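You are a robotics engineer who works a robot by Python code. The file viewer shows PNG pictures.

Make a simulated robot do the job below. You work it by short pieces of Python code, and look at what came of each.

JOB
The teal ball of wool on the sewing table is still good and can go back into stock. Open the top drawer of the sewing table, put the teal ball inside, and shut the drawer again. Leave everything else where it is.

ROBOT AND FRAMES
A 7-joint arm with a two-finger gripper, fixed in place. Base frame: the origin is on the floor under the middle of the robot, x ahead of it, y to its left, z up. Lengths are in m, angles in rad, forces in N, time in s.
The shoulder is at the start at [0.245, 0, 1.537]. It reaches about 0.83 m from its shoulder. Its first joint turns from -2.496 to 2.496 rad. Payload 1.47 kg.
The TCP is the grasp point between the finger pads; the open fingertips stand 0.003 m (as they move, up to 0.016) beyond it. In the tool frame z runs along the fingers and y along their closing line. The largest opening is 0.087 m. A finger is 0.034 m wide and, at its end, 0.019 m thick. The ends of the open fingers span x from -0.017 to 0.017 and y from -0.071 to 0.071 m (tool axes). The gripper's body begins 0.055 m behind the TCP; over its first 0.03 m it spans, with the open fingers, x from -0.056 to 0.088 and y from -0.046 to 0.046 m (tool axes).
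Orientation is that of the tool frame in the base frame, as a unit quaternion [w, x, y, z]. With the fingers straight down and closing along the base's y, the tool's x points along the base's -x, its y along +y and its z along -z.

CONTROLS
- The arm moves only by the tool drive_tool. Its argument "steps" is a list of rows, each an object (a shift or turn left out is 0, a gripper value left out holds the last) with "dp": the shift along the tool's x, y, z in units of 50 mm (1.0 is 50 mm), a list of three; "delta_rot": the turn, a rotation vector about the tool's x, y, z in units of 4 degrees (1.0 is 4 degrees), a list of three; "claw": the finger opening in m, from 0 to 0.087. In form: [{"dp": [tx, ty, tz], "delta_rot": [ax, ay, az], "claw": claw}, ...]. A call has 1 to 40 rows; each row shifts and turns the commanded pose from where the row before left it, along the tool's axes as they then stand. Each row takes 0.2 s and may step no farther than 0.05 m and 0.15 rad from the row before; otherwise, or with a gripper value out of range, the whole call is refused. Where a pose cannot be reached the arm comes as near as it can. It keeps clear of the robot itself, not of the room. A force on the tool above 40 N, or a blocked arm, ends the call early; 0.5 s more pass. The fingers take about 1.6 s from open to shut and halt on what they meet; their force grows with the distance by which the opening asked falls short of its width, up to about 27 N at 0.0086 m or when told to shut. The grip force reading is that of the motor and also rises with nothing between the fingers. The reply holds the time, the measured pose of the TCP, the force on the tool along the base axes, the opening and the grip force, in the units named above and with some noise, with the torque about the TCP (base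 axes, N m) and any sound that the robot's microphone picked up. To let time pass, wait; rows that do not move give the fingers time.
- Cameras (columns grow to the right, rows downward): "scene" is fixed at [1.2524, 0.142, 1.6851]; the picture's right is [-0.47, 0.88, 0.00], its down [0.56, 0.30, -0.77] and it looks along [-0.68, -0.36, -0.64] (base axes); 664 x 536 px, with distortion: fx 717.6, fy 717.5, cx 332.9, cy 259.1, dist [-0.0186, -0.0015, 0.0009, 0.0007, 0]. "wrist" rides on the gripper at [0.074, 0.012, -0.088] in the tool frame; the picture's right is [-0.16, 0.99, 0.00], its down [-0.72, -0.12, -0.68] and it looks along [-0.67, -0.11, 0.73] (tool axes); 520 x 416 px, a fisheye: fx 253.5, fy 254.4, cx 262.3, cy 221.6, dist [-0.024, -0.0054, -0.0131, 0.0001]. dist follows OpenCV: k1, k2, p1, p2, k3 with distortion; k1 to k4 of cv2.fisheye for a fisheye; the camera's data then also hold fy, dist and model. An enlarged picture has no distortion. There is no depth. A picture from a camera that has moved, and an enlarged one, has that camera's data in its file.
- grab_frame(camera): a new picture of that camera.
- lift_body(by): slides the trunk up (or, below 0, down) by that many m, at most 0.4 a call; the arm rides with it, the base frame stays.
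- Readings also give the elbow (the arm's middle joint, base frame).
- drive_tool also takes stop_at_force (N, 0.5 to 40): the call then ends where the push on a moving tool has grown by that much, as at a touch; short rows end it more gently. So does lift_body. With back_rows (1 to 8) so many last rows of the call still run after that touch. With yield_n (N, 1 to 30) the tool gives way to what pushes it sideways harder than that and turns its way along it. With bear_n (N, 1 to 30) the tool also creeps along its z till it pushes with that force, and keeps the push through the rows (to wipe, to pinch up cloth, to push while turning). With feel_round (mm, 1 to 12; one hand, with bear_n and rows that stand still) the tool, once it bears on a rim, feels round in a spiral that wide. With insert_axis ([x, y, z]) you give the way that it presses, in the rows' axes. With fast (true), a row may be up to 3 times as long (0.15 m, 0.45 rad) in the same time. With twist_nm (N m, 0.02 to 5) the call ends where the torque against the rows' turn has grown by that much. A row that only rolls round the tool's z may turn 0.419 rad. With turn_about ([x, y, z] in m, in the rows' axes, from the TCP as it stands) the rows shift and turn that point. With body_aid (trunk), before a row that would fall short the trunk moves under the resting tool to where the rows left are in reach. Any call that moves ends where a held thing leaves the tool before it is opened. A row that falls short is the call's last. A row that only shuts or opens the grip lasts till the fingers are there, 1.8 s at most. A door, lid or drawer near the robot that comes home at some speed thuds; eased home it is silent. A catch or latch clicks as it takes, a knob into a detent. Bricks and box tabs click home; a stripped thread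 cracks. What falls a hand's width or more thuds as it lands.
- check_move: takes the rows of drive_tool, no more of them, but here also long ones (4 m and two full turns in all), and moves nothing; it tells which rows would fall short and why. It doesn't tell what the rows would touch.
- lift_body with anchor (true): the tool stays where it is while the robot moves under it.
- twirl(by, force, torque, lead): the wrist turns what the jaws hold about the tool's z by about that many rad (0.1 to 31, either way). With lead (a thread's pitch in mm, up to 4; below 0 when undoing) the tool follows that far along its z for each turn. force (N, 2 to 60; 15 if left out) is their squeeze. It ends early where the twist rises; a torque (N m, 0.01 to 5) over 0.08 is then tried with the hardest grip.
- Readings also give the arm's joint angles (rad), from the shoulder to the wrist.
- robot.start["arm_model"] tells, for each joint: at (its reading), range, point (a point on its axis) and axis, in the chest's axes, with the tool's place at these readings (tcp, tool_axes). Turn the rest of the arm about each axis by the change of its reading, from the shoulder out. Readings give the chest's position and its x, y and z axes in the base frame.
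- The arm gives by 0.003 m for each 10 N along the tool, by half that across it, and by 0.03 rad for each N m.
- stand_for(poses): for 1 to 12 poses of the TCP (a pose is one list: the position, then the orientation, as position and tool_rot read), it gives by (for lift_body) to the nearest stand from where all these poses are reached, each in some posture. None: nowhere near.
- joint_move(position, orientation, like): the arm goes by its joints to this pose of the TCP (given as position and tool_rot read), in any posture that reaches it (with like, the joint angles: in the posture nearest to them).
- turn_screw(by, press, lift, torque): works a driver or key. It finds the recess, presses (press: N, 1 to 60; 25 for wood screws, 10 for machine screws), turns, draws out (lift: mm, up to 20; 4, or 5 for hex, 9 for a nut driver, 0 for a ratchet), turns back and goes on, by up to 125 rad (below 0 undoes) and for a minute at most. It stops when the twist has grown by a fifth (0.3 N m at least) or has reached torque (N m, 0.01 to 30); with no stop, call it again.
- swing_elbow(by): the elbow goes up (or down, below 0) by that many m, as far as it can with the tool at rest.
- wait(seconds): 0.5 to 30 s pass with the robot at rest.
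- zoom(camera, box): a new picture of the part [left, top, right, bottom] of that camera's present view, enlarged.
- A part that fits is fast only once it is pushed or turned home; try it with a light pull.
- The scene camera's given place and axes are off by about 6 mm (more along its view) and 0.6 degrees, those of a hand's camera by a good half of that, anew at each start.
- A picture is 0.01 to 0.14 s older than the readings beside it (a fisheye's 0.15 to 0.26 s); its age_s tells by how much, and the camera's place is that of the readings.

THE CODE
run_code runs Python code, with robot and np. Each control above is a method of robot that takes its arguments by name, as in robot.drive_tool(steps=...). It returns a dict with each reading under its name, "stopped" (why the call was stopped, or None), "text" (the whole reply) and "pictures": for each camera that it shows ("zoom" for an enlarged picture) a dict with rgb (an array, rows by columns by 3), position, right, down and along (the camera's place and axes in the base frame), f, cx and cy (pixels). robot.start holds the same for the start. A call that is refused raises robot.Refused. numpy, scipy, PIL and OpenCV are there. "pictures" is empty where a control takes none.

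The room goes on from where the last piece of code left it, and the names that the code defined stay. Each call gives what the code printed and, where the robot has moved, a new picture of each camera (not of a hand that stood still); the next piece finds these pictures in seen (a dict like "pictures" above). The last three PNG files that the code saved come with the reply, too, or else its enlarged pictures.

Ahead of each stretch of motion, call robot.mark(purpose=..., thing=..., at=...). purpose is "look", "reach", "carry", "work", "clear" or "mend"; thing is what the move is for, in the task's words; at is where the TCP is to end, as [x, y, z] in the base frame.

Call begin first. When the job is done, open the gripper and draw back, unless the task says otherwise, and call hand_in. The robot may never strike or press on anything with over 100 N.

Request:
begin()

```text
The code runs in /workdir/runs/start0.
t: 0.0
position: [0.3448, -0.152, 0.9563]
tool_rot: [0.001, 0.001, 1.0, 0.001]
contact_force: [0.5, 0.3, 0.0]
moment: [-0.01, 0.01, 0.01]
grip_width: 0.0869
finger_force: 0.1
joint angles: [1.002, -0.126, 0.065, 0.6, 0.131, -0.672, -0.897]
elbow: [0.2463, -0.0275, 1.1444]
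trunk travel left (down, up): [-0.827, 0.413]
chest position: [-0.0008, -0.0006, 1.4524]
chest axes: [[1.0, 0.0, 0.0], [0.0, 1.0, 0.0], [0.0, 0.0, 1.0]]
at 0 s; pictures: scene, wrist
```

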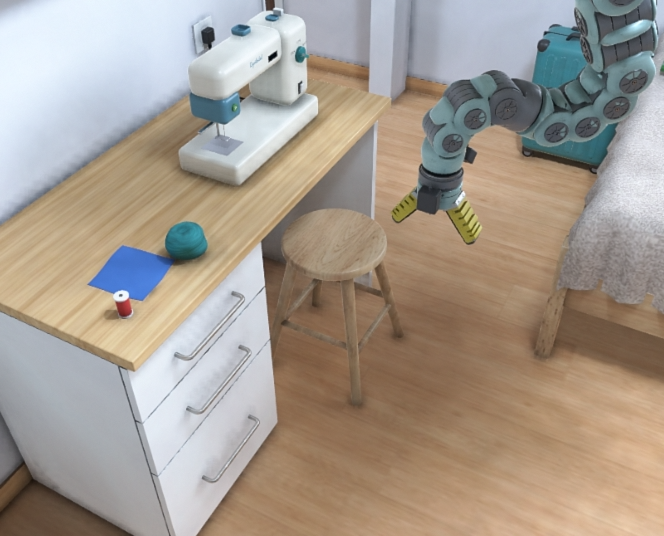

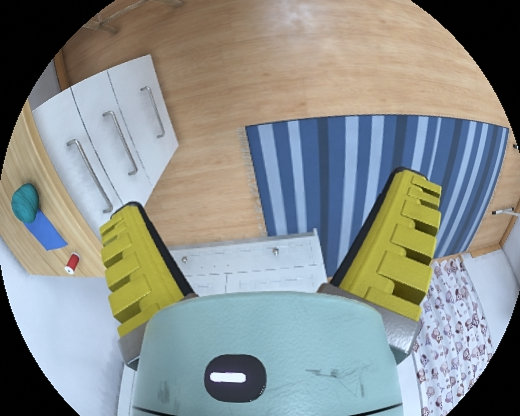

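```python
import json, cv2
from PIL import Image
s=robot.start
print({k:v for k,v in s.items() if k!='pictures'})
for k,p in s['pictures'].items():
    print(k,{a:b for a,b in p.items() if a!='rgb'})
z1=robot.zoom(camera='scene',box=[100,200,300,400])
z2=robot.zoom(camera='wrist',box=[0,40,210,290])
for z in (z1,z2):
    print({a:b for a,b in z['pictures']['zoom'].items() if a!='rgb'}, z['pictures']['zoom']['rgb'].shape)
```

```text
{'stopped': None, 'text': 't: 0.0\nposition: [0.3448, -0.152, 0.9563]\ntool_rot: [0.001, 0.001, 1.0, 0.001]\ncontact_force: [0.5, 0.3, 0.0]\nmoment: [-0.01, 0.01, 0.01]\ngrip_width: 0.0869\nfinger_force: 0.1\njoint angles: [1.002, -0.126, 0.065, 0.6, 0.131, -0.672, -0.897]\nelbow: [0.2463, -0.0275, 1.1444]\ntrunk travel left (down, up): [-0.827, 0.413]\nchest position: [-0.0008, -0.0006, 1.4524]\nchest axes: [[1.0, 0.0, 0.0], [0.0, 1.0, 0.0], [0.0, 0.0, 1.0]]', 't': 0.0, 'position': [0.3448, -0.152, 0.9563], 'tool_rot': [0.001, 0.001, 1.0, 0.001], 'contact_force': [0.5, 0.3, 0.0], 'moment': [-0.01, 0.01, 0.01], 'grip_width': 0.0869, 'finger_force': 0.1, 'joint angles': [1.002, -0.126, 0.065, 0.6, 0.131, -0.672, -0.897], 'elbow': [0.2463, -0.0275, 1.1444], 'trunk travel left (down, up)': [-0.827, 0.413], 'chest position': [-0.0008, -0.0006, 1.4524], 'chest axes': [[1.0, 0.0, 0.0], [0.0, 1.0, 0.0], [0.0, 0.0, 1.0]], 'arm_model': {'at': [1.00217, -0.12584, 0.06388, 0.59987, 0.13142, -0.67213, -0.8964], 'range': [[-2.46091, 2.46091], [-0.41888, 0.64577], [-0.62832, 0.62832], [-0.29671, 0.64577], [-2.86234, 2.86234], [-0.68068, 0.68068], [-3.00197, 3.00197]], 'point': [[0.245, 0.0, 0.085], [0.2355, 0.0148, -0.0921], [0.2144, 0.0424, -0.1793], [0.2445, -0.0265, -0.307], [0.2709, -0.0596, -0.2868], [0.3447, -0.1523, -0.3134], [0.3447, -0.1523, -0.3734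]], 'axis': [[0.0, 0.0, -1.0], [-2.5279, -1.6155, 0.0], [-1.0012, 1.5666, 0.7372], [-3.242, -2.2946, 0.4732], [0.5624, -0.7058, 0.4307], [-2.3463, -1.8695, 0.0002], [-0.0002, 0.0001, -1.0]], 'slides': [False, False, False, False, False, False, False], 'tcp': [0.3447, -0.1523, -0.4958], 'tool_axes': [[-1.0, 0.0016, 0.0002], [0.0016, 1.0, 0.0001], [-0.0002, 0.0001, -1.0]]}}
scene {'position': array([1.2524, 0.142 , 1.6851]), 'right': array([-0.4727,  0.8812,  0.    ]), 'down': array([ 0.5645,  0.3028, -0.7679]), 'along': array([-0.6767, -0.363 , -0.6406]), 'f': 717.6, 'cx': 332.9, 'cy': 259.1, 'fy': 717.5, 'dist': array([-0.0186, -0.0015,  0.0009,  0.0007,  0.    ]), 'model': 'radial', 'age_s': 0.036}
wrist {'position': array([ 0.2723, -0.1403,  1.0459]), 'right': array([1.598e-01, 9.872e-01, 5.000e-04]), 'down': array([ 0.7231, -0.1173,  0.6807]), 'along': array([ 0.672 , -0.1084, -0.7326]), 'f': 253.5, 'cx': 262.3, 'cy': 221.6, 'fy': 254.4, 'dist': array([-0.024 , -0.0054, -0.0131,  0.0001]), 'model': 'fisheye', 'age_s': 0.258}
{'position': array([1.2524, 0.142 , 1.6851]), 'right': array([-0.4727,  0.8812,  0.    ]), 'down': array([ 0.5645,  0.3028, -0.7679]), 'along': array([-0.6767, -0.363 , -0.6406]), 'f': 1918.3, 'cx': 688.2, 'cy': 158.6, 'age_s': 0.036} (536, 664, 3)
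{'position': array([ 0.2723, -0.1403,  1.0459]), 'right': array([1.598e-01, 9.872e-01, 5.000e-04]), 'down': array([ 0.7231, -0.1173,  0.6807]), 'along': array([ 0.672 , -0.1084, -0.7326]), 'f': 121.3, 'cx': 259.8, 'cy': 259.8, 'age_s': 0.258} (520, 520, 3)
at 0 s; pictures: 002_zoom.png, 003_zoom.png
```

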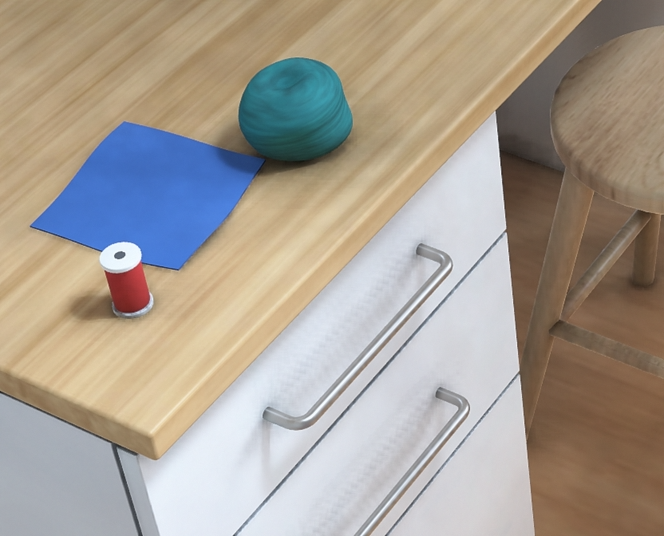

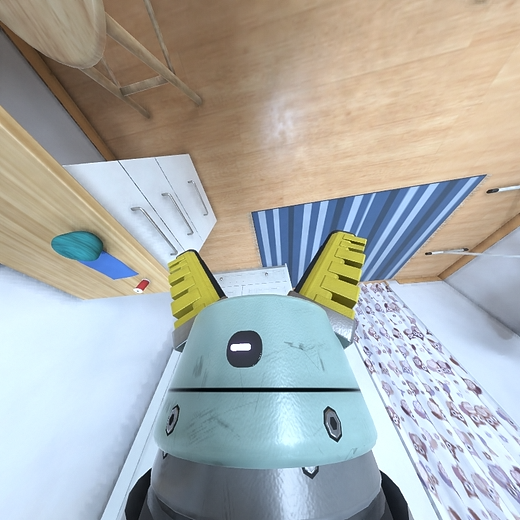

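```python
def ray(p,uv):
    u,v=uv
    K=np.array([[p['f'],0,p['cx']],[0,p.get('fy',p['f']),p['cy']],[0,0,1.]])
    pt=np.array([[[u,v]]],float)
    if p.get('model')=='fisheye':
        xd=(u-p['cx'])/p['f']; yd=(v-p['cy'])/p['fy']; td=np.hypot(xd,yd); k=p['dist']; t=td
        for i in range(50):
            f=t*(1+k[0]*t**2+k[1]*t**4+k[2]*t**6+k[3]*t**8)-td
            t-=f/(1+3*k[0]*t**2+5*k[1]*t**4+7*k[2]*t**6+9*k[3]*t**8)
        c=np.array([np.sin(t)*xd/td,np.sin(t)*yd/td,np.cos(t)])
    elif 'dist' in p:
        x,y=cv2.undistortPoints(pt,K,np.array(p['dist']))[0,0]; c=np.array([x,y,1])
    else:
        c=np.array([(u-p['cx'])/p['f'],(v-p['cy'])/p.get('fy',p['f']),1])
    d=c[0]*np.array(p['right'])+c[1]*np.array(p['down'])+c[2]*np.array(p['along'])
    return np.array(p['position']),d/np.linalg.norm(d)
def proj(p,X):
    d=np.array(X)-p['position']; c=np.array([d@p['right'],d@p['down'],d@p['along']])
    if p.get('model')=='fisheye':
        r=np.hypot(c[0],c[1]); t=np.arctan2(r,c[2]); k=p['dist']
        td=t*(1+k[0]*t**2+k[1]*t**4+k[2]*t**6+k[3]*t**8)
        return np.array([p['cx']+p['f']*td*c[0]/r,p['cy']+p['fy']*td*c[1]/r])
    K=np.array([[p['f'],0,p['cx']],[0,p.get('fy',p['f']),p['cy']],[0,0,1.]])
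    return cv2.projectPoints(c[None],np.zeros(3),np.zeros(3),K,np.array(p.get('dist',np.zeros(5))))[0][0,0]
def tri(*rays):
    A=np.zeros((3,3));b=np.zeros(3)
    for o,d in rays:
        M=np.eye(3)-np.outer(d,d);A+=M;b+=M@o
    X=np.linalg.solve(A,b)
    return X,[float(np.linalg.norm(np.cross(X-o,d))) for o,d in rays]
def onz(p,uv,z):
    o,d=ray(p,uv); return o+d*(z-o[2])/d[2]
def crop(p,box,sc,name):
    im=Image.fromarray(p['rgb']).crop(box); im=im.resize((im.width*sc,im.height*sc),Image.BICUBIC); im.save(name)
np.set_printoptions(precision=4,suppress=True)
S0=s['pictures']['scene'];W0=s['pictures']['wrist']
Z1=z1['pictures']['zoom']
crop(W0,(0,40,200,290),4,'w.png')
crop(S0,(90,200,320,536),3,'s.png')
```

```text
at 0 s; pictures: w.png, s.png
```

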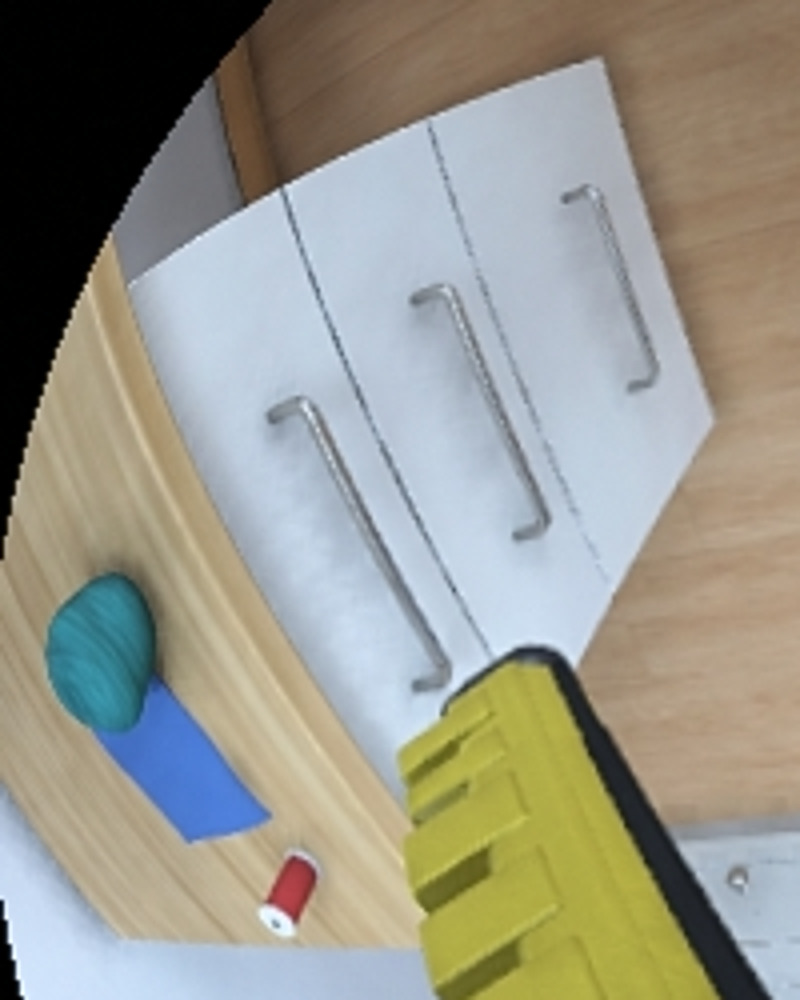

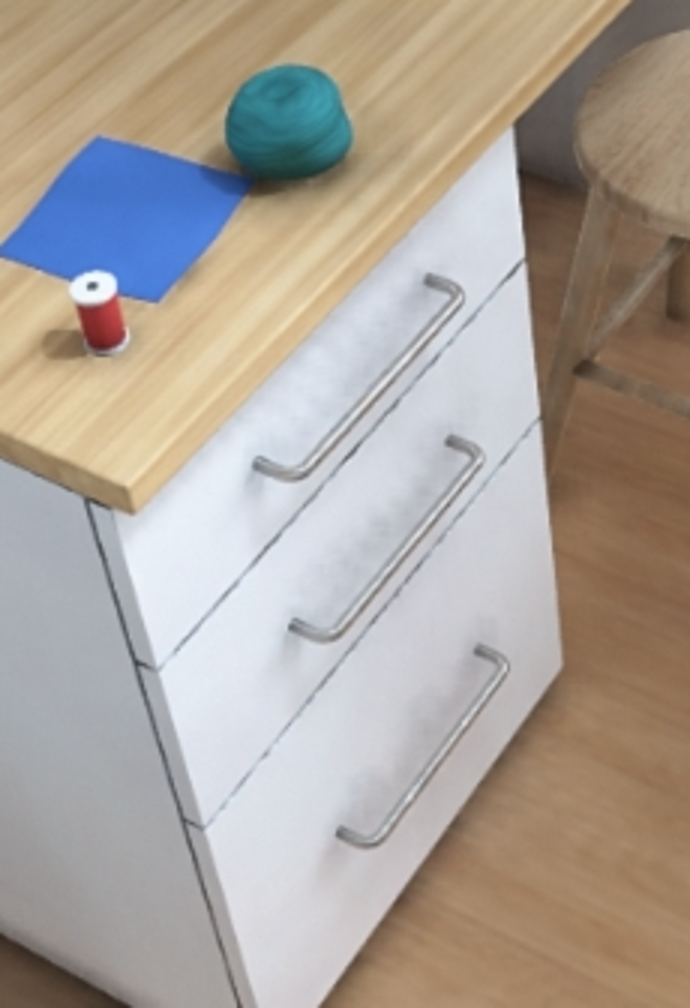

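```python
w=lambda u,v:((u+.5)/4-.5,(v+.5)/4-.5+40)
sc=lambda u,v:((u+.5)/3-.5+90,(v+.5)/3-.5+200)
pairs={'h1 far foot':(sc(429,280),w(271,416)),'h1 near foot':(sc(257,463),w(416,686)),
'h1 far cor':(sc(460,292),w(302,404)),'h1 near cor':(sc(297,474),w(444,678)),
'h2 far foot':(sc(450,441),w(415,298)),'h2 near foot':(sc(293,626),w(516,535)),
'h3 far foot':(sc(478,650),w(565,198)),'h3 near foot':(sc(340,833),w(630,388)),
'gap1 far':(sc(525,259),w(283,187)),'gap2 far':(sc(541,417),w(430,119)),'bot far':(sc(563,665),w(603,58)),
'ball':(sc(289,122),w(102,652)),'spool top':(sc(93,287),w(277,922)),'cloth c':(sc(160,302),w(272,819)),'cloth c2':(sc(-2,247),w(190,842))}
for k,(a,b) in pairs.items():
    print(k,*tri(ray(S0,a),ray(W0,b)))
```

```text
h1 far foot [ 0.3516 -0.5845  0.6383] [0.002813361589406033, 0.002813361589406158]
h1 near foot [ 0.5504 -0.5853  0.6368] [0.002013171064499152, 0.002013171064499263]
h1 far cor [ 0.3535 -0.5559  0.6398] [0.003501873486513083, 0.003501873486513122]
h1 near cor [ 0.5469 -0.5554  0.6393] [0.001305364450748634, 0.0013053644507489792]
h2 far foot [ 0.3509 -0.5827  0.4707] [0.0034578870944189295, 0.003457887094418725]
h2 near foot [ 0.5494 -0.5841  0.4686] [0.001656001850375537, 0.001656001850375595]
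h3 far foot [ 0.3512 -0.5797  0.2185] [0.0027284268411134163, 0.0027284268411133543]
h3 near foot [ 0.5486 -0.5808  0.2153] [0.0008777442999528824, 0.0008777442999529198]
gap1 far [ 0.2301 -0.5847  0.5603] [0.004396267869624745, 0.0043962678696246316]
gap2 far [ 0.2322 -0.5792  0.389 ] [0.004496194951204013, 0.004496194951204005]
bot far [ 0.2332 -0.5764  0.0638] [0.0036134837904616872, 0.003613483790461768]
ball [ 0.3878 -0.6594  0.7781] [0.004112122494500893, 0.004112122494500828]
spool top [ 0.5866 -0.6556  0.7922] [0.0021678580308404174, 0.0021678580308405163]
cloth c [ 0.5442 -0.6481  0.7486] [0.0016593404735723493, 0.0016593404735724846]
cloth c2 [ 0.5562 -0.7724  0.7492] [0.004229083091708034, 0.004229083091707719]
at 0 s; pictures: none, as the robot has not moved
```

```python
zb=robot.zoom(camera='scene',box=[146,207,226,277])['pictures']['zoom']
zg=robot.zoom(camera='scene',box=[370,110,520,260])['pictures']['zoom']
zh=robot.zoom(camera='scene',box=[155,275,265,375])['pictures']['zoom']
for z in (zb,zg,zh): print(z['f'],z['cx'],z['cy'],z['rgb'].shape)
```

```text
5488.8 1457.3 399.4 (536, 664, 3)
2557.8 -68.3 532.9 (536, 664, 3)
3843.1 991.1 -85.2 (536, 664, 3)
at 0 s; pictures: 004_zoom.png, 005_zoom.png, 006_zoom.png
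```

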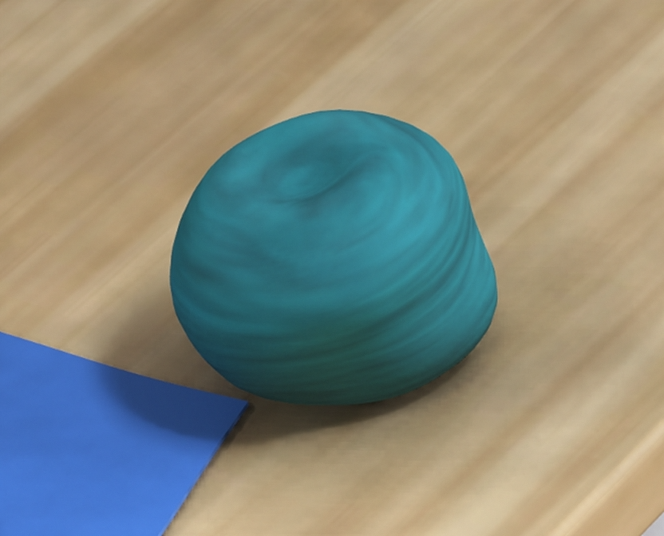

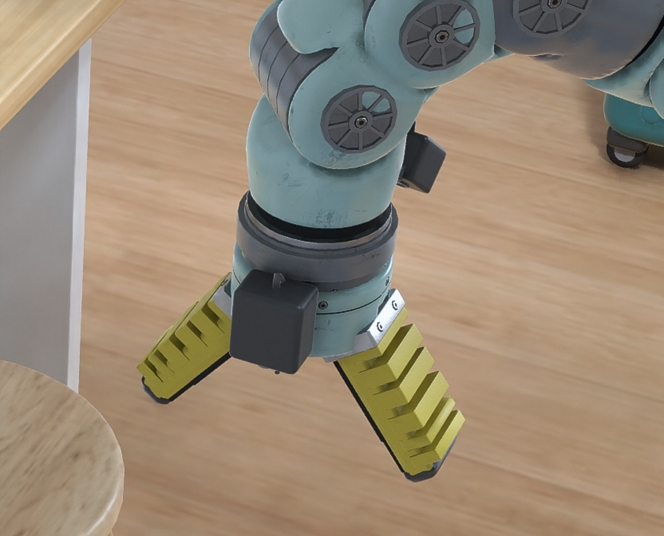

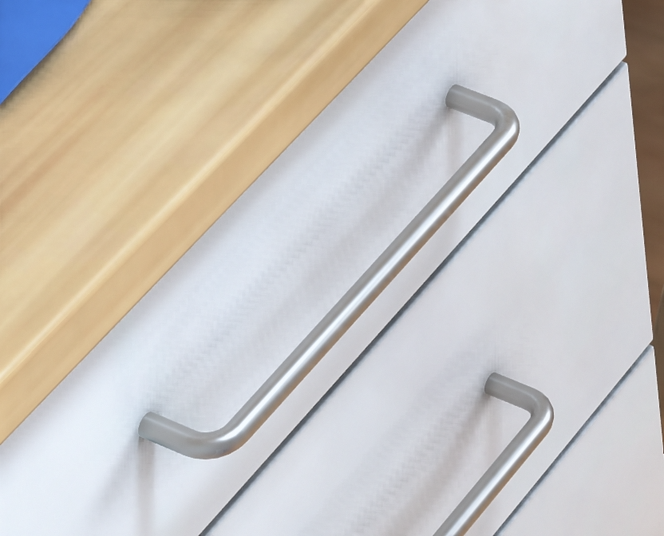

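```python
from scipy.spatial.transform import Rotation as Rot, Slerp
def q2R(q): return Rot.from_quat([q[1],q[2],q[3],q[0]]).as_matrix()
def R2q(R):
    q=Rot.from_matrix(R).as_quat(); return [float(q[3]),float(q[0]),float(q[1]),float(q[2])]
def RR(z,y):
    z=np.array(z,float);z/=np.linalg.norm(z);y=np.array(y,float);y-=z*(y@z);y/=np.linalg.norm(y)
    return np.c_[np.cross(y,z),y,z]
def pose(p,R): return [float(a) for a in p]+R2q(R)
B=np.array([0.388,-0.659,0.778])
# outline in wrist picture
def outline(p,seed):
    hsv=cv2.cvtColor(p['rgb'],cv2.COLOR_RGB2HSV)
    m=((hsv[...,0]>60)&(hsv[...,0]<102)&(hsv[...,1]>90)).astype(np.uint8)
    n,l=cv2.connectedComponents(m); m=(l==l[int(seed[1]),int(seed[0])]).astype(np.uint8)
    c=max(cv2.findContours(m,cv2.RETR_EXTERNAL,cv2.CHAIN_APPROX_NONE)[0],key=len)[:,0]
    return c
for p in (W0,zb):
    c=outline(p,proj(p,B)); v=B-p['position'];D=np.linalg.norm(v);v/=D
    h=np.cross(v,[0,0,1]);h/=np.linalg.norm(h);u=np.cross(h,v)
    P=np.array([(lambda o,d:o+d*D/(d@v)-B)(*ray(p,x)) for x in c])
    print('h',h,(P@h).min(),(P@h).max(),np.ptp(P@h),'u',u,(P@u).min(),(P@u).max(),np.ptp(P@u))
print('table edge',onz(S0,(134,362),.749),onz(S0,(390,99),.749),'stool',onz(S0,(334,242),.45))
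print('machine',onz(S0,(238,186),.749),onz(S0,(179,168),.749),onz(S0,(319,113),.749))
for t in (0,15,30):
    a=np.radians(t);R=RR([0,-np.cos(a),-np.sin(a)],[0,0,-1])
    r=robot.stand_for(poses=[pose([0.45,y,0.64],R) for y in (-0.555,-0.45,-0.35,-0.3)])
    print('handle',t,r['text'])
rad=np.array([B[0]-.245,B[1],0]);rad/=np.linalg.norm(rad)
for t in (10,20,30,45,60,75,90):
    a=np.radians(t);z=rad*np.cos(a)+np.array([0,0,-np.sin(a)])
    R=RR(z,np.cross([0,0,1],rad))
    print('ball',t,R[:,0],robot.stand_for(poses=[pose(B,R)])['text'])
```

```text
h [-0.976  -0.2177  0.    ] -0.04311426155769324 0.03648900612500312 0.07960326768269636 u [ 0.098  -0.4393  0.893 ] -0.041921301205732474 0.03374421050560683 0.07566551171133931
h [-0.6797  0.7335  0.    ] -0.043198168011543005 0.040413552763512155 0.08361172077505516 u [-0.4474 -0.4146  0.7924] -0.03508249308095362 0.04257382706314342 0.07765632014409704
table edge [ 0.6735 -0.5615  0.749 ] [-0.4253 -0.5776  0.749 ] stool [-0.1188 -0.5901  0.45  ]
machine [ 0.1341 -0.708   0.749 ] [ 0.1369 -0.8768  0.749 ] [-0.2612 -0.7125  0.749 ]
handle 0 by: -0.6
handle 15 by: -0.6
handle 30 by: -0.6
ball 10 [-0.0368  0.1697 -0.9848] by: -0.6
ball 20 [-0.0725  0.3342 -0.9397] by: -0.6
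ball 30 [-0.106   0.4886 -0.866 ] by: -0.6
ball 45 [-0.1499  0.691  -0.7071] by: None
ball 60 [-0.1836  0.8463 -0.5   ] by: None
ball 75 [-0.2048  0.944  -0.2588] by: None
ball 90 [-0.2121  0.9773 -0.    ] by: None
at 0 s; pictures: scene, wrist
```

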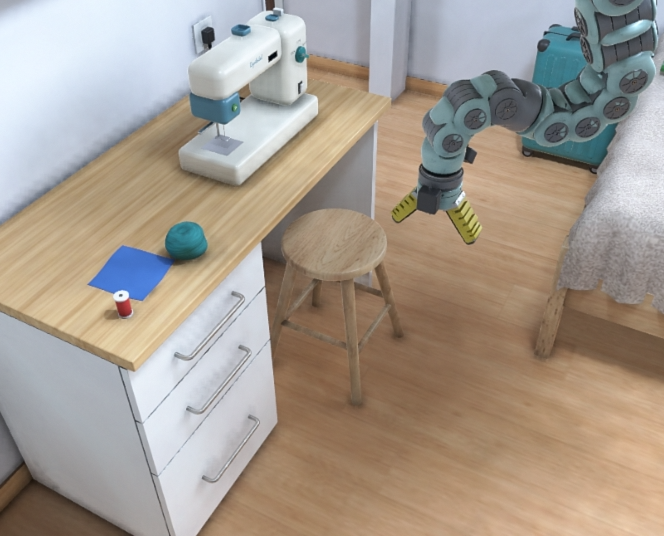

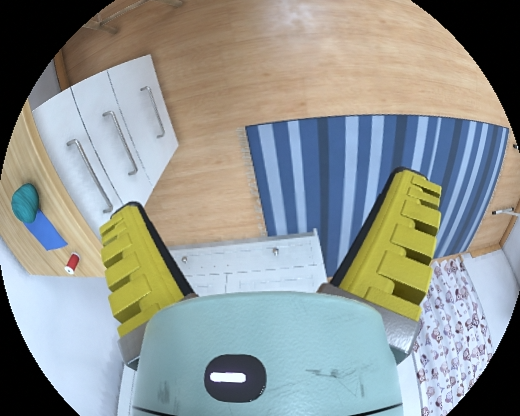

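```python
from scipy.optimize import least_squares
am=s['arm_model'];lim=np.array(am['range'])
def rv(a,t): return Rot.from_rotvec(np.array(a,float)*t).as_matrix()
L=0.047
def fk(q,cz=0.):
    p=np.array([.245,0,cz]);R=rv([0,0,-1],q[0]);pts=[p.copy()]
    chain=[([0,-1,0],q[1],L)]*3+[([-1,0,0],q[2],L)]*2+[([0,-1,0],q[3],L)]*4+[([0,0,-1],q[4],.0482)]+[([0,-1,0],q[5],L)]*2+[([0,-1,0],q[5],.06),([0,0,-1],q[6],.1224)]
    for a,t,l in chain:
        R=R@rv(a,t);p=p+R@np.array([0,0,-l]);pts.append(p.copy())
    return p,R@np.diag([-1,1,-1.]),np.array(pts)
p,R,pts=fk(am['at']);print(p,R,pts[[2,4,8,9,12,13]])
def ik(p,R,cz,q0,wreg=0.003):
    sc_=np.array([1,3,2,4,1,3,1.])
    def f(q):
        a,b,_=fk(q,cz);return np.r_[a-p,0.3*Rot.from_matrix(b@R.T).as_rotvec(),wreg*(q-q0)*sc_]
    r=least_squares(f,np.clip(q0,lim[:,0]+1e-4,lim[:,1]-1e-4),bounds=(lim[:,0],lim[:,1]))
    return r.x,np.linalg.norm(r.fun[:6])
def ony(p,uv,y):
    o,d=ray(p,uv); return o+d*(y-o[1])/d[1]
for uv in [(262,365),(268,300),(278,275)]: print('box',ony(zg,uv,-.152)-np.array(s['position']))
for t in (25,30,35,40):
    a=np.radians(t);z=rad*np.cos(a)+np.array([0,0,-np.sin(a)]);R=RR(z,-np.cross([0,0,1],rad))
    for cz in (0.8,0.85,0.9,0.95,1.0,1.05):
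        q,e=ik(B,R,cz,np.array([1.36,.4,0,.1,0,-.3,1.0]),.001)
        pts=fk(q,cz)[2]
        print(t,cz,q,round(e,4),'z at y=-.3',np.interp(.3,-pts[:,1],pts[:,2]).round(3))
```

```text
[ 0.3446 -0.1523 -0.496 ] [[-1.      0.0016 -0.0005]
 [ 0.0016  1.      0.0004]
 [ 0.0005  0.0004 -1.    ]] [[ 0.2355  0.0148 -0.0921]
 [ 0.2144  0.0424 -0.1794]
 [ 0.2444 -0.0265 -0.3072]
 [ 0.2709 -0.0597 -0.287 ]
 [ 0.3447 -0.1524 -0.3136]
 [ 0.3447 -0.1524 -0.3736]]
box [0.0611 0.     0.084 ]
box [0.0619 0.     0.1181]
box [0.0525 0.     0.125 ]
25 0.8 [ 1.0485  0.5718  0.2086  0.0949  0.0857 -0.3189  2.9947] 0.0 z at y=-.3 0.795
25 0.85 [ 0.9441  0.5259  0.286   0.1041  0.1865 -0.2908  2.9498] 0.0 z at y=-.3 0.811
25 0.9 [ 0.8407  0.5091  0.3552  0.0662  0.2958 -0.2309  2.8546] 0.0 z at y=-.3 0.841
25 0.95 [ 0.8085  0.5269  0.3753 -0.0165  0.4494 -0.1415  2.635 ] 0.0 z at y=-.3 0.884
25 1.0 [ 0.939   0.5314  0.2907 -0.0834  0.8393 -0.0639  2.2303] 0.0 z at y=-.3 0.924
25 1.05 [ 1.2161  0.4858  0.0953 -0.0724  0.9881 -0.0211  2.1535] 0.0 z at y=-.3 0.94
30 0.8 [ 1.0915  0.6458  0.1769 -0.0016 -0.0039 -0.2882  3.002 ] 0.0015 z at y=-.3 0.838
30 0.85 [ 1.0606  0.5546  0.2026  0.0815  0.0919 -0.3141  3.002 ] 0.0 z at y=-.3 0.827
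30 0.9 [ 0.9982  0.5118  0.2488  0.0861  0.1717 -0.2823  2.9724] 0.0 z at y=-.3 0.844
30 0.95 [ 0.9609  0.4904  0.2727  0.0572  0.2449 -0.2268  2.9209] 0.0 z at y=-.3 0.872
30 1.0 [ 1.004   0.4863  0.2401  0.0052  0.3036 -0.1539  2.8506] 0.0 z at y=-.3 0.906
30 1.05 [ 1.2705  0.4769  0.0587 -0.0348  0.1431 -0.0822  3.002 ] 0.0015 z at y=-.3 0.939
35 0.8 [ 1.1291  0.6458  0.1563  0.0099  0.0043 -0.3283  3.002 ] 0.0132 z at y=-.3 0.84
35 0.85 [ 1.1063  0.6321  0.1721 -0.0217  0.0069 -0.2771  3.002 ] 0.0036 z at y=-.3 0.872
35 0.9 [ 1.0885  0.5635  0.1837  0.0274  0.0731 -0.2793  3.002 ] 0.0 z at y=-.3 0.874
35 0.95 [ 1.0982  0.5171  0.1783  0.0397  0.1223 -0.2523  3.002 ] 0.0 z at y=-.3 0.888
35 1.0 [ 1.1644  0.5091  0.1323 -0.0068  0.1259 -0.1819  3.002 ] 0.0001 z at y=-.3 0.922
35 1.05 [ 1.2502  0.4899  0.0751 -0.035   0.1355 -0.1225  3.002 ] 0.0074 z at y=-.3 0.951
40 0.8 [ 1.1558  0.6458  0.1416  0.02    0.0078 -0.3646  3.002 ] 0.0258 z at y=-.3 0.843
40 0.85 [ 1.142   0.6383  0.1524 -0.0193  0.0081 -0.3107  3.002 ] 0.0152 z at y=-.3 0.878
40 0.9 [ 1.1375  0.6059  0.1557 -0.0243  0.0345 -0.2763  3.002 ] 0.009 z at y=-.3 0.899
40 0.95 [ 1.1535  0.5722  0.1448 -0.0296  0.0676 -0.2386  3.002 ] 0.0066 z at y=-.3 0.921
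40 1.0 [ 1.1917  0.5368  0.1185 -0.0328  0.1011 -0.1999  3.002 ] 0.0085 z at y=-.3 0.941
40 1.05 [ 1.2406  0.5002  0.0849 -0.0326  0.1263 -0.1621  3.002 ] 0.015 z at y=-.3 0.96
at 0 s; pictures: none, as the robot has not moved
```

```python
def onx(p,uv,x):
    o,d=ray(p,uv); return o+d*(x-o[0])/d[0]
for uv in [(334,362),(405,473),(418,481),(441,462)]: print('rf',onx(zg,uv,.3448+.017)-np.array(s['position']))
for uv in [(165,403),(143,383)]: print('lf',onx(zg,uv,.3448+.017)-np.array(s['position']))
for uv in [(140,205),(198,295),(398,170),(327,283)]: print('w',onx(W0,uv,.3448-.015)-np.array(s['position']))
def rows_from(p0,R0,path,claws=None):
    rows=[];p=np.array(p0,float);R=R0
    for i,(p1,R1) in enumerate(path):
        r={'dp':[float(a) for a in R.T@(p1-p)/.05],'delta_rot':[float(a) for a in np.degrees(Rot.from_matrix(R.T@R1).as_rotvec())/4]}
        if claws is not None and claws[i] is not None: r['claw']=float(claws[i])
        rows.append(r);p=p1;R=R1
    return rows
def ease(u): return u*u*(3-2*u)
def line(p0,R0,p1,R1,n,e=ease):
    p0=np.array(p0,float);p1=np.array(p1,float);v=Rot.from_matrix(R0.T@R1).as_rotvec()
    return [(p0+(p1-p0)*e(i/n),R0@Rot.from_rotvec(v*e(i/n)).as_matrix()) for i in range(1,n+1)]
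def Rh(t):
    a=np.radians(t);return RR([0,-np.cos(a),-np.sin(a)],[0,0,-1])
def Rb(t,yaw=12):
    a=np.radians(t);r=np.array([np.sin(np.radians(yaw)),-np.cos(np.radians(yaw)),0]);return RR(r*np.cos(a)+np.array([0,0,-np.sin(a)]),-np.cross([0,0,1],r))
def sim(q,path,cz,pr=None):
    em=0
    for p,R in path:
        q,e=ik(p,R,cz,q);em=max(e,em)
    if pr: 
        pts=fk(q,cz)[2];print(pr,q,round(em,4),'elbow',pts[8],'minz',pts[:12,2].min().round(3))
    return q
p0=np.array(s['position']);R0=q2R(s['tool_rot'])
for cz in (0.87,0.92,0.97):
    print(cz)
    q=np.array(am['at']);a=p0+[0,0,cz-1.4524]
    way=[([.45,-.48,.66],Rh(15)),([.45,-.553,.64],Rh(15)),([.45,-.30,.64],Rh(15)),([.45,-.26,.65],Rh(15)),([.44,-.30,.8],Rh(25)),([.37,-.58,.83],Rb(30)),(B,Rb(30)),([.37,-.58,.84],Rb(35)),([.38,-.49,.8],Rb(60)),([.38,-.49,.62],Rb(65))]
    Ra=R0
    for b,Rn in way:
        q=sim(q,line(a,Ra,b,Rn,10),cz,str(b));a,Ra=b,Rn
print(robot.check_move(steps=rows_from(p0,R0,line(p0,R0,[.45,-.553,.64+.52],Rh(15),20))))
```

```text
rf [0.017  0.0178 0.0634]
rf [0.017  0.0568 0.0155]
rf [0.017  0.0632 0.0133]
rf [0.017  0.0721 0.0275]
lf [ 0.017  -0.0606  0.013 ]
lf [ 0.017  -0.0723  0.0204]
w [-0.015  -0.055   0.0057]
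w [-0.015  -0.016   0.0541]
w [-0.015   0.0614  0.0047]
w [-0.015   0.0198  0.0537]
0.87
[0.45, -0.48, 0.66] [ 0.586   0.1188  0.4274  0.4466 -0.2109 -0.4529 -0.5922] 0.0002 elbow [ 0.325  -0.1939  0.6496] minz 0.64
[0.45, -0.553, 0.64] [ 0.5667  0.2114  0.3694  0.2892 -0.3299 -0.3023 -0.6534] 0.0 elbow [ 0.3581 -0.2213  0.6561] minz 0.653
[0.45, -0.3, 0.64] [ 0.3287 -0.037   0.3649  0.6343 -0.6376 -0.6776 -0.522 ] 0.0 elbow [ 0.3108 -0.099   0.611 ] minz 0.605
[0.45, -0.26, 0.65] [ 0.1017 -0.0418  0.2173  0.6411 -1.0407 -0.6807 -0.7212] 0.0 elbow [ 0.3296 -0.0534  0.5957] minz 0.587
[0.44, -0.3, 0.8] [ 0.2908  0.2722 -0.2127  0.6434 -1.6394 -0.5689 -1.8607] 0.0118 elbow [ 0.4864 -0.0269  0.7557] minz 0.689
[0.37, -0.58, 0.83] [ 0.9802  0.3918  0.377   0.3685  0.4067 -0.5378 -3.002 ] 0.0186 elbow [ 0.2967 -0.2885  0.8006] minz 0.745
[ 0.388 -0.659  0.778] [ 1.6506  0.5283 -0.2045  0.0978 -0.1254 -0.3117 -3.002 ] 0.0315 elbow [ 0.3017 -0.3324  0.8373] minz 0.806
[0.37, -0.58, 0.84] [ 2.0361  0.5096 -0.4959  0.2285 -0.279  -0.5068 -2.9708] 0.0 elbow [ 0.2821 -0.2955  0.8578] minz 0.8
[0.38, -0.49, 0.8] [ 2.1244  0.5531 -0.5732  0.231  -0.1304 -0.6807 -2.828 ] 0.0 elbow [ 0.2849 -0.2803  0.8843] minz 0.809
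[0.38, -0.49, 0.62] [ 2.1067  0.3511 -0.6283  0.1949 -0.6418 -0.5609 -3.002 ] 0.0106 elbow [ 0.3135 -0.2661  0.767 ] minz 0.741
0.92
[0.45, -0.48, 0.66] [ 0.6348  0.1096  0.2847  0.4143 -0.4774 -0.3903 -0.585 ] 0.0 elbow [ 0.3344 -0.1739  0.6628] minz 0.66
[0.45, -0.553, 0.64] [ 0.664   0.2122  0.2582  0.2548 -0.5961 -0.2511 -0.521 ] 0.0 elbow [ 0.3638 -0.2132  0.6798] minz 0.68
[0.45, -0.3, 0.64] [ 0.2531 -0.0541  0.1664  0.5738 -0.9612 -0.5664 -0.5057] 0.0 elbow [ 0.3081 -0.0577  0.6236] minz 0.624
[0.45, -0.26, 0.65] [ 0.0645 -0.0685  0.1476  0.5966 -1.1009 -0.623  -0.5292] 0.0 elbow [ 0.3093 -0.0382  0.6243] minz 0.624
[0.44, -0.3, 0.8] [ 0.2975  0.197  -0.2534  0.6458 -1.5932 -0.5315 -1.6662] 0.0111 elbow [ 0.466  -0.0145  0.7605] minz 0.708
[0.37, -0.58, 0.83] [ 0.9601  0.3523  0.4037  0.3559  0.4571 -0.4921 -3.002 ] 0.009 elbow [ 0.2897 -0.2842  0.8219] minz 0.779
[ 0.388 -0.659  0.778] [ 1.6808  0.4872 -0.2276  0.0996 -0.1893 -0.2771 -2.988 ] 0.0271 elbow [ 0.301  -0.3292  0.8515] minz 0.837
[0.37, -0.58, 0.84] [ 2.1364  0.4477 -0.5913  0.219  -0.4532 -0.4628 -3.002 ] 0.0 elbow [ 0.2853 -0.2835  0.8714] minz 0.825
[0.38, -0.49, 0.8] [ 2.0646  0.4459 -0.6283  0.2672 -0.5123 -0.6722 -3.002 ] 0.0018 elbow [ 0.3105 -0.2686  0.8849] minz 0.825
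[0.38, -0.49, 0.62] [ 2.1472  0.3085 -0.6283  0.1647 -0.7172 -0.5008 -3.002 ] 0.0143 elbow [ 0.3125 -0.2596  0.7886] minz 0.775
0.97
[0.45, -0.48, 0.66] [ 0.5896  0.102   0.2608  0.3593 -0.62   -0.3371 -0.4094] 0.0 elbow [ 0.3348 -0.1638  0.693 ] minz 0.693
[0.45, -0.553, 0.64] [ 0.6645  0.2283  0.2213  0.1782 -0.9287 -0.1939 -0.1906] 0.0 elbow [ 0.3723 -0.2095  0.7165] minz 0.697
[0.45, -0.3, 0.64] [ 0.2517 -0.058   0.0862  0.5158 -1.0916 -0.4992 -0.3443] 0.0 elbow [ 0.3023 -0.0389  0.6551] minz 0.655
[0.45, -0.26, 0.65] [ 0.0777 -0.074   0.0456  0.5407 -1.2225 -0.5477 -0.3616] 0.0 elbow [ 0.2992 -0.0161  0.6563] minz 0.656
[0.44, -0.3, 0.8] [ 0.3103  0.1189 -0.2912  0.6458 -1.5272 -0.4864 -1.4731] 0.009 elbow [ 0.4362 -0.0006  0.7693] minz 0.735
[0.37, -0.58, 0.83] [ 1.0453  0.3125  0.3303  0.3623  0.3931 -0.458  -3.002 ] 0.0092 elbow [ 0.2851 -0.2805  0.8359] minz 0.804
[ 0.388 -0.659  0.778] [ 1.6701  0.4607 -0.2179  0.0801 -0.2294 -0.2268 -2.9709] 0.021 elbow [ 0.3015 -0.3265  0.8725] minz 0.869
[0.37, -0.58, 0.84] [ 2.1896  0.4015 -0.6283  0.1918 -0.5637 -0.4102 -3.002 ] 0.005 elbow [ 0.2874 -0.277   0.8928] minz 0.858
[0.38, -0.49, 0.8] [ 2.063   0.4069 -0.6283  0.2417 -0.5761 -0.6242 -3.002 ] 0.0145 elbow [ 0.315  -0.2689  0.9078] minz 0.86
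[0.38, -0.49, 0.62] [ 2.2121  0.2652 -0.6283  0.1319 -0.802  -0.4383 -3.002 ] 0.018 elbow [ 0.3088 -0.2506  0.8113] minz 0.808
{'stopped': None, 'text': 'every row is in reach', 'every row is in reach': '', 'pictures': {}}
at 0 s; pictures: scene, wrist
```

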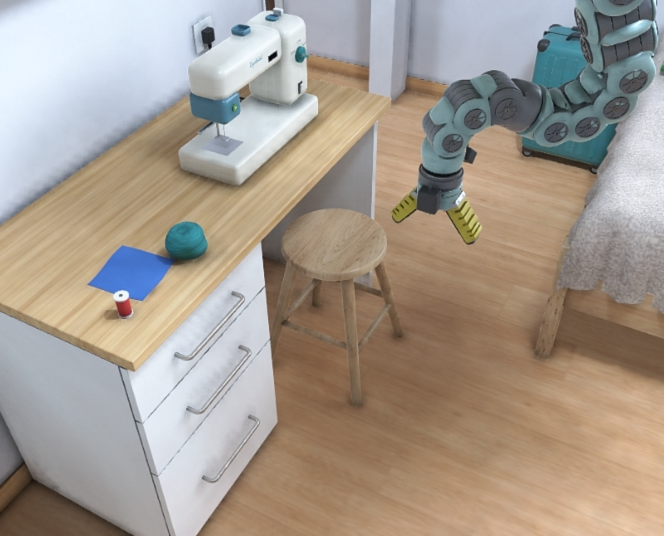

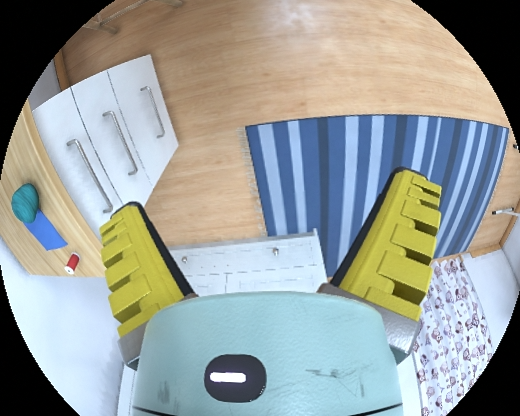

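```python
for uv in [(445,152),(428,192),(405,185),(420,135)]: print('cam',ony(zg,uv,-.125)-np.array(s['position']))
def Rb(t,yaw=12):
    a=np.radians(t);r=np.array([np.sin(np.radians(yaw)),-np.cos(np.radians(yaw)),0]);return RR(r*np.cos(a)+np.array([0,0,-np.sin(a)]),np.cross([0,0,1],r))
for cz in (0.92,0.95,0.98):
    print(cz)
    q=np.array(am['at']);a=p0+[0,0,cz-1.4524]
    way=[([.45,-.48,.66],Rh(15)),([.45,-.553,.64],Rh(15)),([.45,-.29,.64],Rh(15)),([.45,-.25,.65],Rh(15)),([.42,-.30,.79],Rh(25)@rv([0,0,1],.7)),([.37,-.58,.83],Rb(35)),(B-.01*Rb(35)[:,2],Rb(35)),([.37,-.58,.84],Rb(40)),([.38,-.49,.8],Rb(60)),([.38,-.49,.62],Rb(65))]
    Ra=R0
    for b,Rn in way:
        q=sim(q,line(a,Ra,b,Rn,10),cz,str(b));a,Ra=b,Rn
    print(fk(q,cz)[2][7:])
# first stretch
for d1,pm,t in [(.28,[.42,-.36,.67],40),(.30,[.43,-.38,.66],30),(.30,[.44,-.42,.66],25)]:
    cz=1.4524-d1
    q=sim(np.array(am['at']),line(p0-[0,0,d1],R0,pm,Rh(t),10),cz,'mid')
    print(robot.check_move(steps=rows_from(p0,R0,line(p0,R0,np.array(pm)+[0,0,d1],Rh(t),20)))['text'])
    q=sim(q,line(np.array(pm)-[0,0,cz-.95],Rh(t),pm,Rh(t),10),.95,'anch')
```

```text
cam [-0.0803  0.027   0.1212]
cam [-0.0618  0.027   0.1103]
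cam [-0.0236  0.027   0.1351]
cam [-0.0359  0.027   0.1535]
0.92
[0.45, -0.48, 0.66] [ 0.6348  0.1096  0.2847  0.4143 -0.4774 -0.3903 -0.585 ] 0.0 elbow [ 0.3344 -0.1739  0.6628] minz 0.66
[0.45, -0.553, 0.64] [ 0.664   0.2122  0.2582  0.2548 -0.5961 -0.2511 -0.521 ] 0.0 elbow [ 0.3638 -0.2132  0.6798] minz 0.68
[0.45, -0.29, 0.64] [ 0.2081 -0.0595  0.1603  0.5781 -0.9955 -0.5781 -0.5008] 0.0 elbow [ 0.3073 -0.0523  0.6229] minz 0.623
[0.45, -0.25, 0.65] [ 0.0101 -0.0714  0.1414  0.5982 -1.1393 -0.6357 -0.5253] 0.0 elbow [ 0.3092 -0.0331  0.6237] minz 0.624
[0.42, -0.3, 0.79] [ 0.3245  0.185  -0.2575  0.6458 -1.5893 -0.528  -0.9463] 0.0242 elbow [ 0.4615 -0.0183  0.7536] minz 0.704
[0.37, -0.58, 0.83] [ 1.7606  0.3954 -0.3738  0.3211 -0.3989 -0.5195 -0.0377] 0.0229 elbow [ 0.3146 -0.2907  0.8422] minz 0.797
[ 0.3863 -0.651   0.7837] [ 1.5703  0.4923 -0.1518  0.1221 -0.1092 -0.3375  0.0887] 0.0 elbow [ 0.307  -0.3316  0.8612] minz 0.84
[0.37, -0.58, 0.84] [ 1.7826  0.4444 -0.3547  0.2847 -0.309  -0.5465  0.0352] 0.0 elbow [ 0.3051 -0.3019  0.8694] minz 0.818
[0.38, -0.49, 0.8] [ 2.0175  0.4334 -0.6156  0.2841 -0.5643 -0.6807  0.0945] 0.0 elbow [ 0.3172 -0.2672  0.8808] minz 0.82
[0.38, -0.49, 0.62] [ 1.9243  0.2613 -0.5517  0.2691 -0.7721 -0.5415 -0.0551] 0.0 elbow [ 0.3374 -0.2468  0.7693] minz 0.752
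[[ 0.322  -0.2045  0.7557]
 [ 0.3374 -0.2468  0.7693]
 [ 0.3434 -0.2878  0.7914]
 [ 0.3497 -0.3299  0.814 ]
 [ 0.3572 -0.3762  0.8116]
 [ 0.364  -0.4146  0.7853]
 [ 0.3692 -0.4394  0.7309]
 [ 0.38   -0.49    0.62  ]]
0.95
[0.45, -0.48, 0.66] [ 0.6081  0.1032  0.2707  0.3831 -0.5579 -0.3584 -0.4853] 0.0 elbow [ 0.334  -0.1675  0.6804] minz 0.68
[0.45, -0.553, 0.64] [ 0.6586  0.2186  0.2391  0.2124 -0.764  -0.2162 -0.3495] 0.0 elbow [ 0.368  -0.2102  0.7009] minz 0.696
[0.45, -0.29, 0.64] [ 0.2024 -0.0637  0.1104  0.5444 -1.0684 -0.5376 -0.4041] 0.0 elbow [ 0.3024 -0.0408  0.6414] minz 0.641
[0.45, -0.25, 0.65] [ 0.012  -0.0764  0.0769  0.566  -1.2076 -0.5901 -0.4233] 0.0 elbow [ 0.3015 -0.0197  0.6424] minz 0.642
[0.42, -0.3, 0.79] [ 0.3322  0.1333 -0.2827  0.6458 -1.5459 -0.4968 -0.8167] 0.0245 elbow [ 0.4421 -0.0084  0.7562] minz 0.718
[0.37, -0.58, 0.83] [ 1.7647  0.3619 -0.3887  0.3256 -0.4417 -0.4949 -0.0714] 0.0234 elbow [ 0.3184 -0.2836  0.85  ] minz 0.811
[ 0.3863 -0.651   0.7837] [ 1.5786  0.4706 -0.158   0.1197 -0.1313 -0.3136  0.0918] 0.0 elbow [ 0.3068 -0.3294  0.8709] minz 0.857
[0.37, -0.58, 0.84] [ 1.7882  0.4082 -0.3748  0.2938 -0.372  -0.5269 -0.0004] 0.0 elbow [ 0.3096 -0.2958  0.8754] minz 0.832
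[0.38, -0.49, 0.8] [ 1.8261  0.3757 -0.5438  0.3377 -0.7127 -0.6807 -0.063 ] 0.0 elbow [ 0.3418 -0.2616  0.8806] minz 0.825
[0.38, -0.49, 0.62] [ 1.7803  0.2486 -0.4384  0.2933 -0.6477 -0.5318 -0.0721] 0.0 elbow [ 0.3398 -0.2454  0.7731] minz 0.763
[[ 0.3255 -0.2019  0.7626]
 [ 0.3398 -0.2454  0.7731]
 [ 0.3452 -0.2872  0.794 ]
 [ 0.3508 -0.33    0.8154]
 [ 0.3576 -0.3764  0.812 ]
 [ 0.364  -0.4146  0.7853]
 [ 0.3692 -0.4394  0.7309]
 [ 0.38   -0.49    0.62  ]]
0.98
[0.45, -0.48, 0.66] [ 0.5803  0.1023  0.2558  0.3464 -0.6541 -0.3265 -0.3678] 0.0 elbow [ 0.3355 -0.1621  0.6995] minz 0.7
[0.45, -0.553, 0.64] [ 0.6743  0.2352  0.2089  0.159  -1.0364 -0.1839 -0.0911] 0.0 elbow [ 0.3749 -0.2097  0.7249] minz 0.698
[0.45, -0.29, 0.64] [ 0.222  -0.0616  0.0556  0.507  -1.1584 -0.4937 -0.3058] 0.0001 elbow [ 0.3009 -0.0284  0.6614] minz 0.661
[0.45, -0.25, 0.65] [ 0.0452 -0.0754  0.0105  0.53   -1.2903 -0.5407 -0.3205] 0.0 elbow [ 0.2974 -0.0052  0.6632] minz 0.663
[0.42, -0.3, 0.79] [ 0.3424  0.0828 -0.3007  0.6458 -1.4922 -0.4667 -0.6996] 0.0208 elbow [0.4197 0.0009 0.7621] minz 0.737
[0.37, -0.58, 0.83] [ 1.7574  0.3317 -0.3874  0.3279 -0.4579 -0.4692 -0.0983] 0.0199 elbow [ 0.321  -0.277   0.8586] minz 0.826
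[ 0.3863 -0.651   0.7837] [ 1.5696  0.4541 -0.1507  0.1098 -0.1415 -0.2843  0.0928] 0.0 elbow [ 0.3071 -0.3273  0.883 ] minz 0.876
[0.37, -0.58, 0.84] [ 1.7778  0.3749 -0.3774  0.3009 -0.4092 -0.5053 -0.0334] 0.0 elbow [ 0.3137 -0.2897  0.8824] minz 0.846
[0.38, -0.49, 0.8] [ 1.7163  0.3387 -0.4834  0.366  -0.7291 -0.6679 -0.13  ] 0.0 elbow [ 0.3519 -0.2571  0.8849] minz 0.838
[0.38, -0.49, 0.62] [ 1.7118  0.24   -0.364   0.2887 -0.5468 -0.5069 -0.0519] 0.0 elbow [ 0.3361 -0.244   0.7828] minz 0.776
[[ 0.3219 -0.1996  0.7763]
 [ 0.3361 -0.244   0.7828]
 [ 0.3427 -0.287   0.8005]
 [ 0.3496 -0.3311  0.8186]
 [ 0.3572 -0.3772  0.8129]
 [ 0.364  -0.4146  0.7853]
 [ 0.3692 -0.4394  0.7309]
 [ 0.38   -0.49    0.62  ]]
mid [ 0.5752  0.0147  0.1378  0.3432 -0.5483 -0.3336 -0.3172] 0.0 elbow [ 0.3016 -0.0936  0.8428] minz 0.812
every row is in reach
anch [ 0.7691  0.0432  0.1507  0.6162 -0.3477 -0.6515 -0.9517] 0.0 elbow [ 0.3259 -0.1245  0.6952] minz 0.677
mid [ 0.4548  0.0351  0.1606  0.2863 -0.7989 -0.3055 -0.0151] 0.0 elbow [ 0.3134 -0.0988  0.8203] minz 0.773
every row is in reach
anch [ 0.6985  0.0241  0.1804  0.5684 -0.4464 -0.5506 -0.7977] 0.0 elbow [ 0.3173 -0.1178  0.678 ] minz 0.669
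mid [ 0.4357  0.1084  0.1749  0.1737 -1.0758 -0.2463  0.2768] 0.0001 elbow [ 0.3459 -0.1234  0.8279] minz 0.759
every row is in reach
anch [ 0.6925  0.0561  0.2065  0.5044 -0.4515 -0.4813 -0.7227] 0.0 elbow [ 0.3239 -0.1384  0.6784] minz 0.673
at 0 s; pictures: scene, wrist
```

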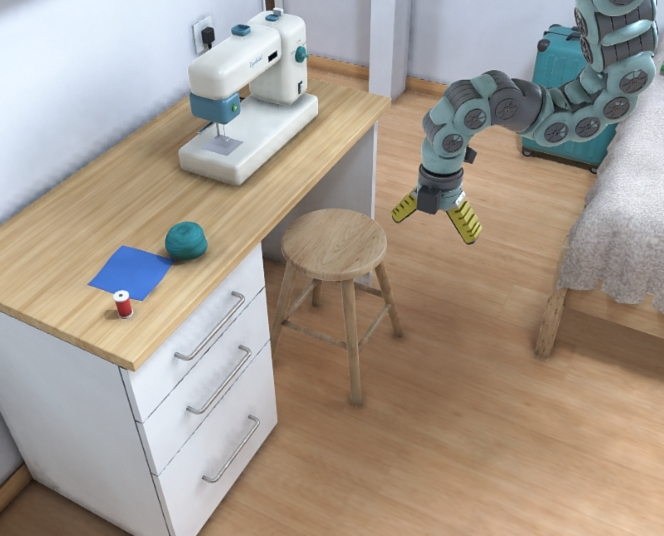

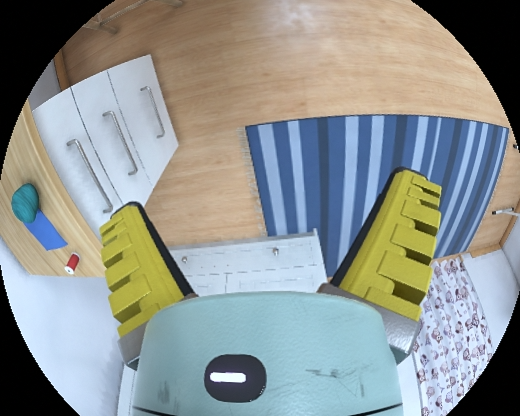

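```python
def show(r):
    print(r['text']); 
    global last; last=r
    return r
robot.mark(purpose='reach',thing='handle of the top drawer',at=[0.45,-0.553,0.64])
r=show(robot.lift_body(by=-0.30))
pc=np.array(r['position']);Rc=q2R(r['tool_rot'])
path=line(pc,Rc,[.44,-.42,.665],Rh(25),14)
rows=rows_from(pc,Rc,path,[0.045]*14)
c=robot.check_move(steps=rows);print(c['text'])
if r['stopped'] is None and 'every row' in c['text']:
    r=show(robot.drive_tool(steps=rows))
```

```text
t: 4.8
position: [0.3449, -0.1515, 0.6577]
tool_rot: [0.001, 0.001, 1.0, 0.001]
contact_force: [0.4, 0.2, 0.2]
moment: [-0.04, 0.01, 0.02]
grip_width: 0.0869
finger_force: 0.0
joint angles: [1.004, -0.126, 0.065, 0.6, 0.133, -0.672, -0.895]
elbow: [0.2452, -0.0241, 0.8454]
trunk travel left (down, up): [-0.527, 0.713]
chest position: [-0.0005, 0.0006, 1.1514]
chest axes: [[1.0, 0.0, 0.0], [0.0, 1.0, 0.0], [0.0, 0.0, 1.0]]
every row is in reach
t: 8.1
position: [0.4419, -0.4211, 0.6634]
tool_rot: [0.0, -0.001, 0.844, -0.536]
contact_force: [0.7, -0.7, -1.3]
moment: [-0.03, -0.02, -0.02]
grip_width: 0.0464
finger_force: 4.3
joint angles: [0.4, 0.103, 0.195, 0.182, -0.998, -0.251, 0.237]
elbow: [0.3452, -0.1284, 0.8299]
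joints allow a turn about the tool's z of: [2.793, -4.363]
trunk travel left (down, up): [-0.527, 0.713]
chest position: [-0.0005, 0.0006, 1.1514]
chest axes: [[1.0, 0.0, 0.0], [0.0, 1.0, 0.0], [0.0, 0.0, 1.0]]
at 8 s; pictures: scene, wrist
```

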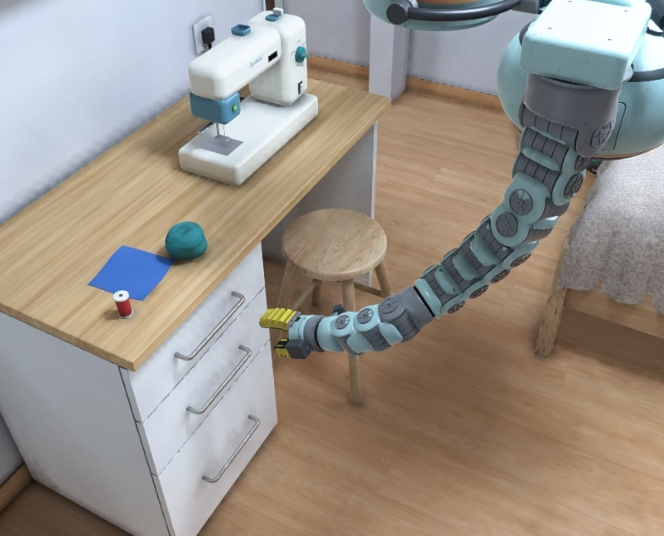

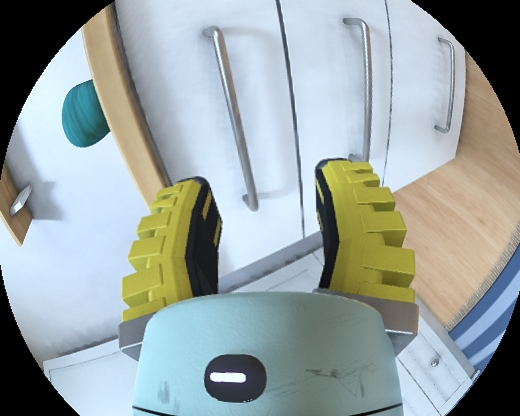

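```python
W1=seen['wrist'];S1=seen['scene']
crop(W1,(40,0,300,240),4,'w.png')
for k,X in {'farfoot':[0.3516,-0.5845,0.6383],'nearfoot':[0.5504,-0.5853,0.6368],'mid':[.45,-.554,.639],'ball':B}.items(): print(k,(proj(W1,X)-[40,0]+.5)*4-.5)
z=robot.zoom(camera='scene',box=[245,280,365,380])['pictures']['zoom'];zg1=z
Image.fromarray(z['rgb']).save('g.png');print(proj(z,last['position']),proj(z,W1['position']))
```

```text
farfoot [630.4644 128.3395]
nearfoot [801.8827 786.2797]
mid [751.8248 516.7577]
ball [189.8263 438.0022]
[172.6551 315.7899] [472.7057 212.4681]
at 8 s; pictures: w.png, g.png
```

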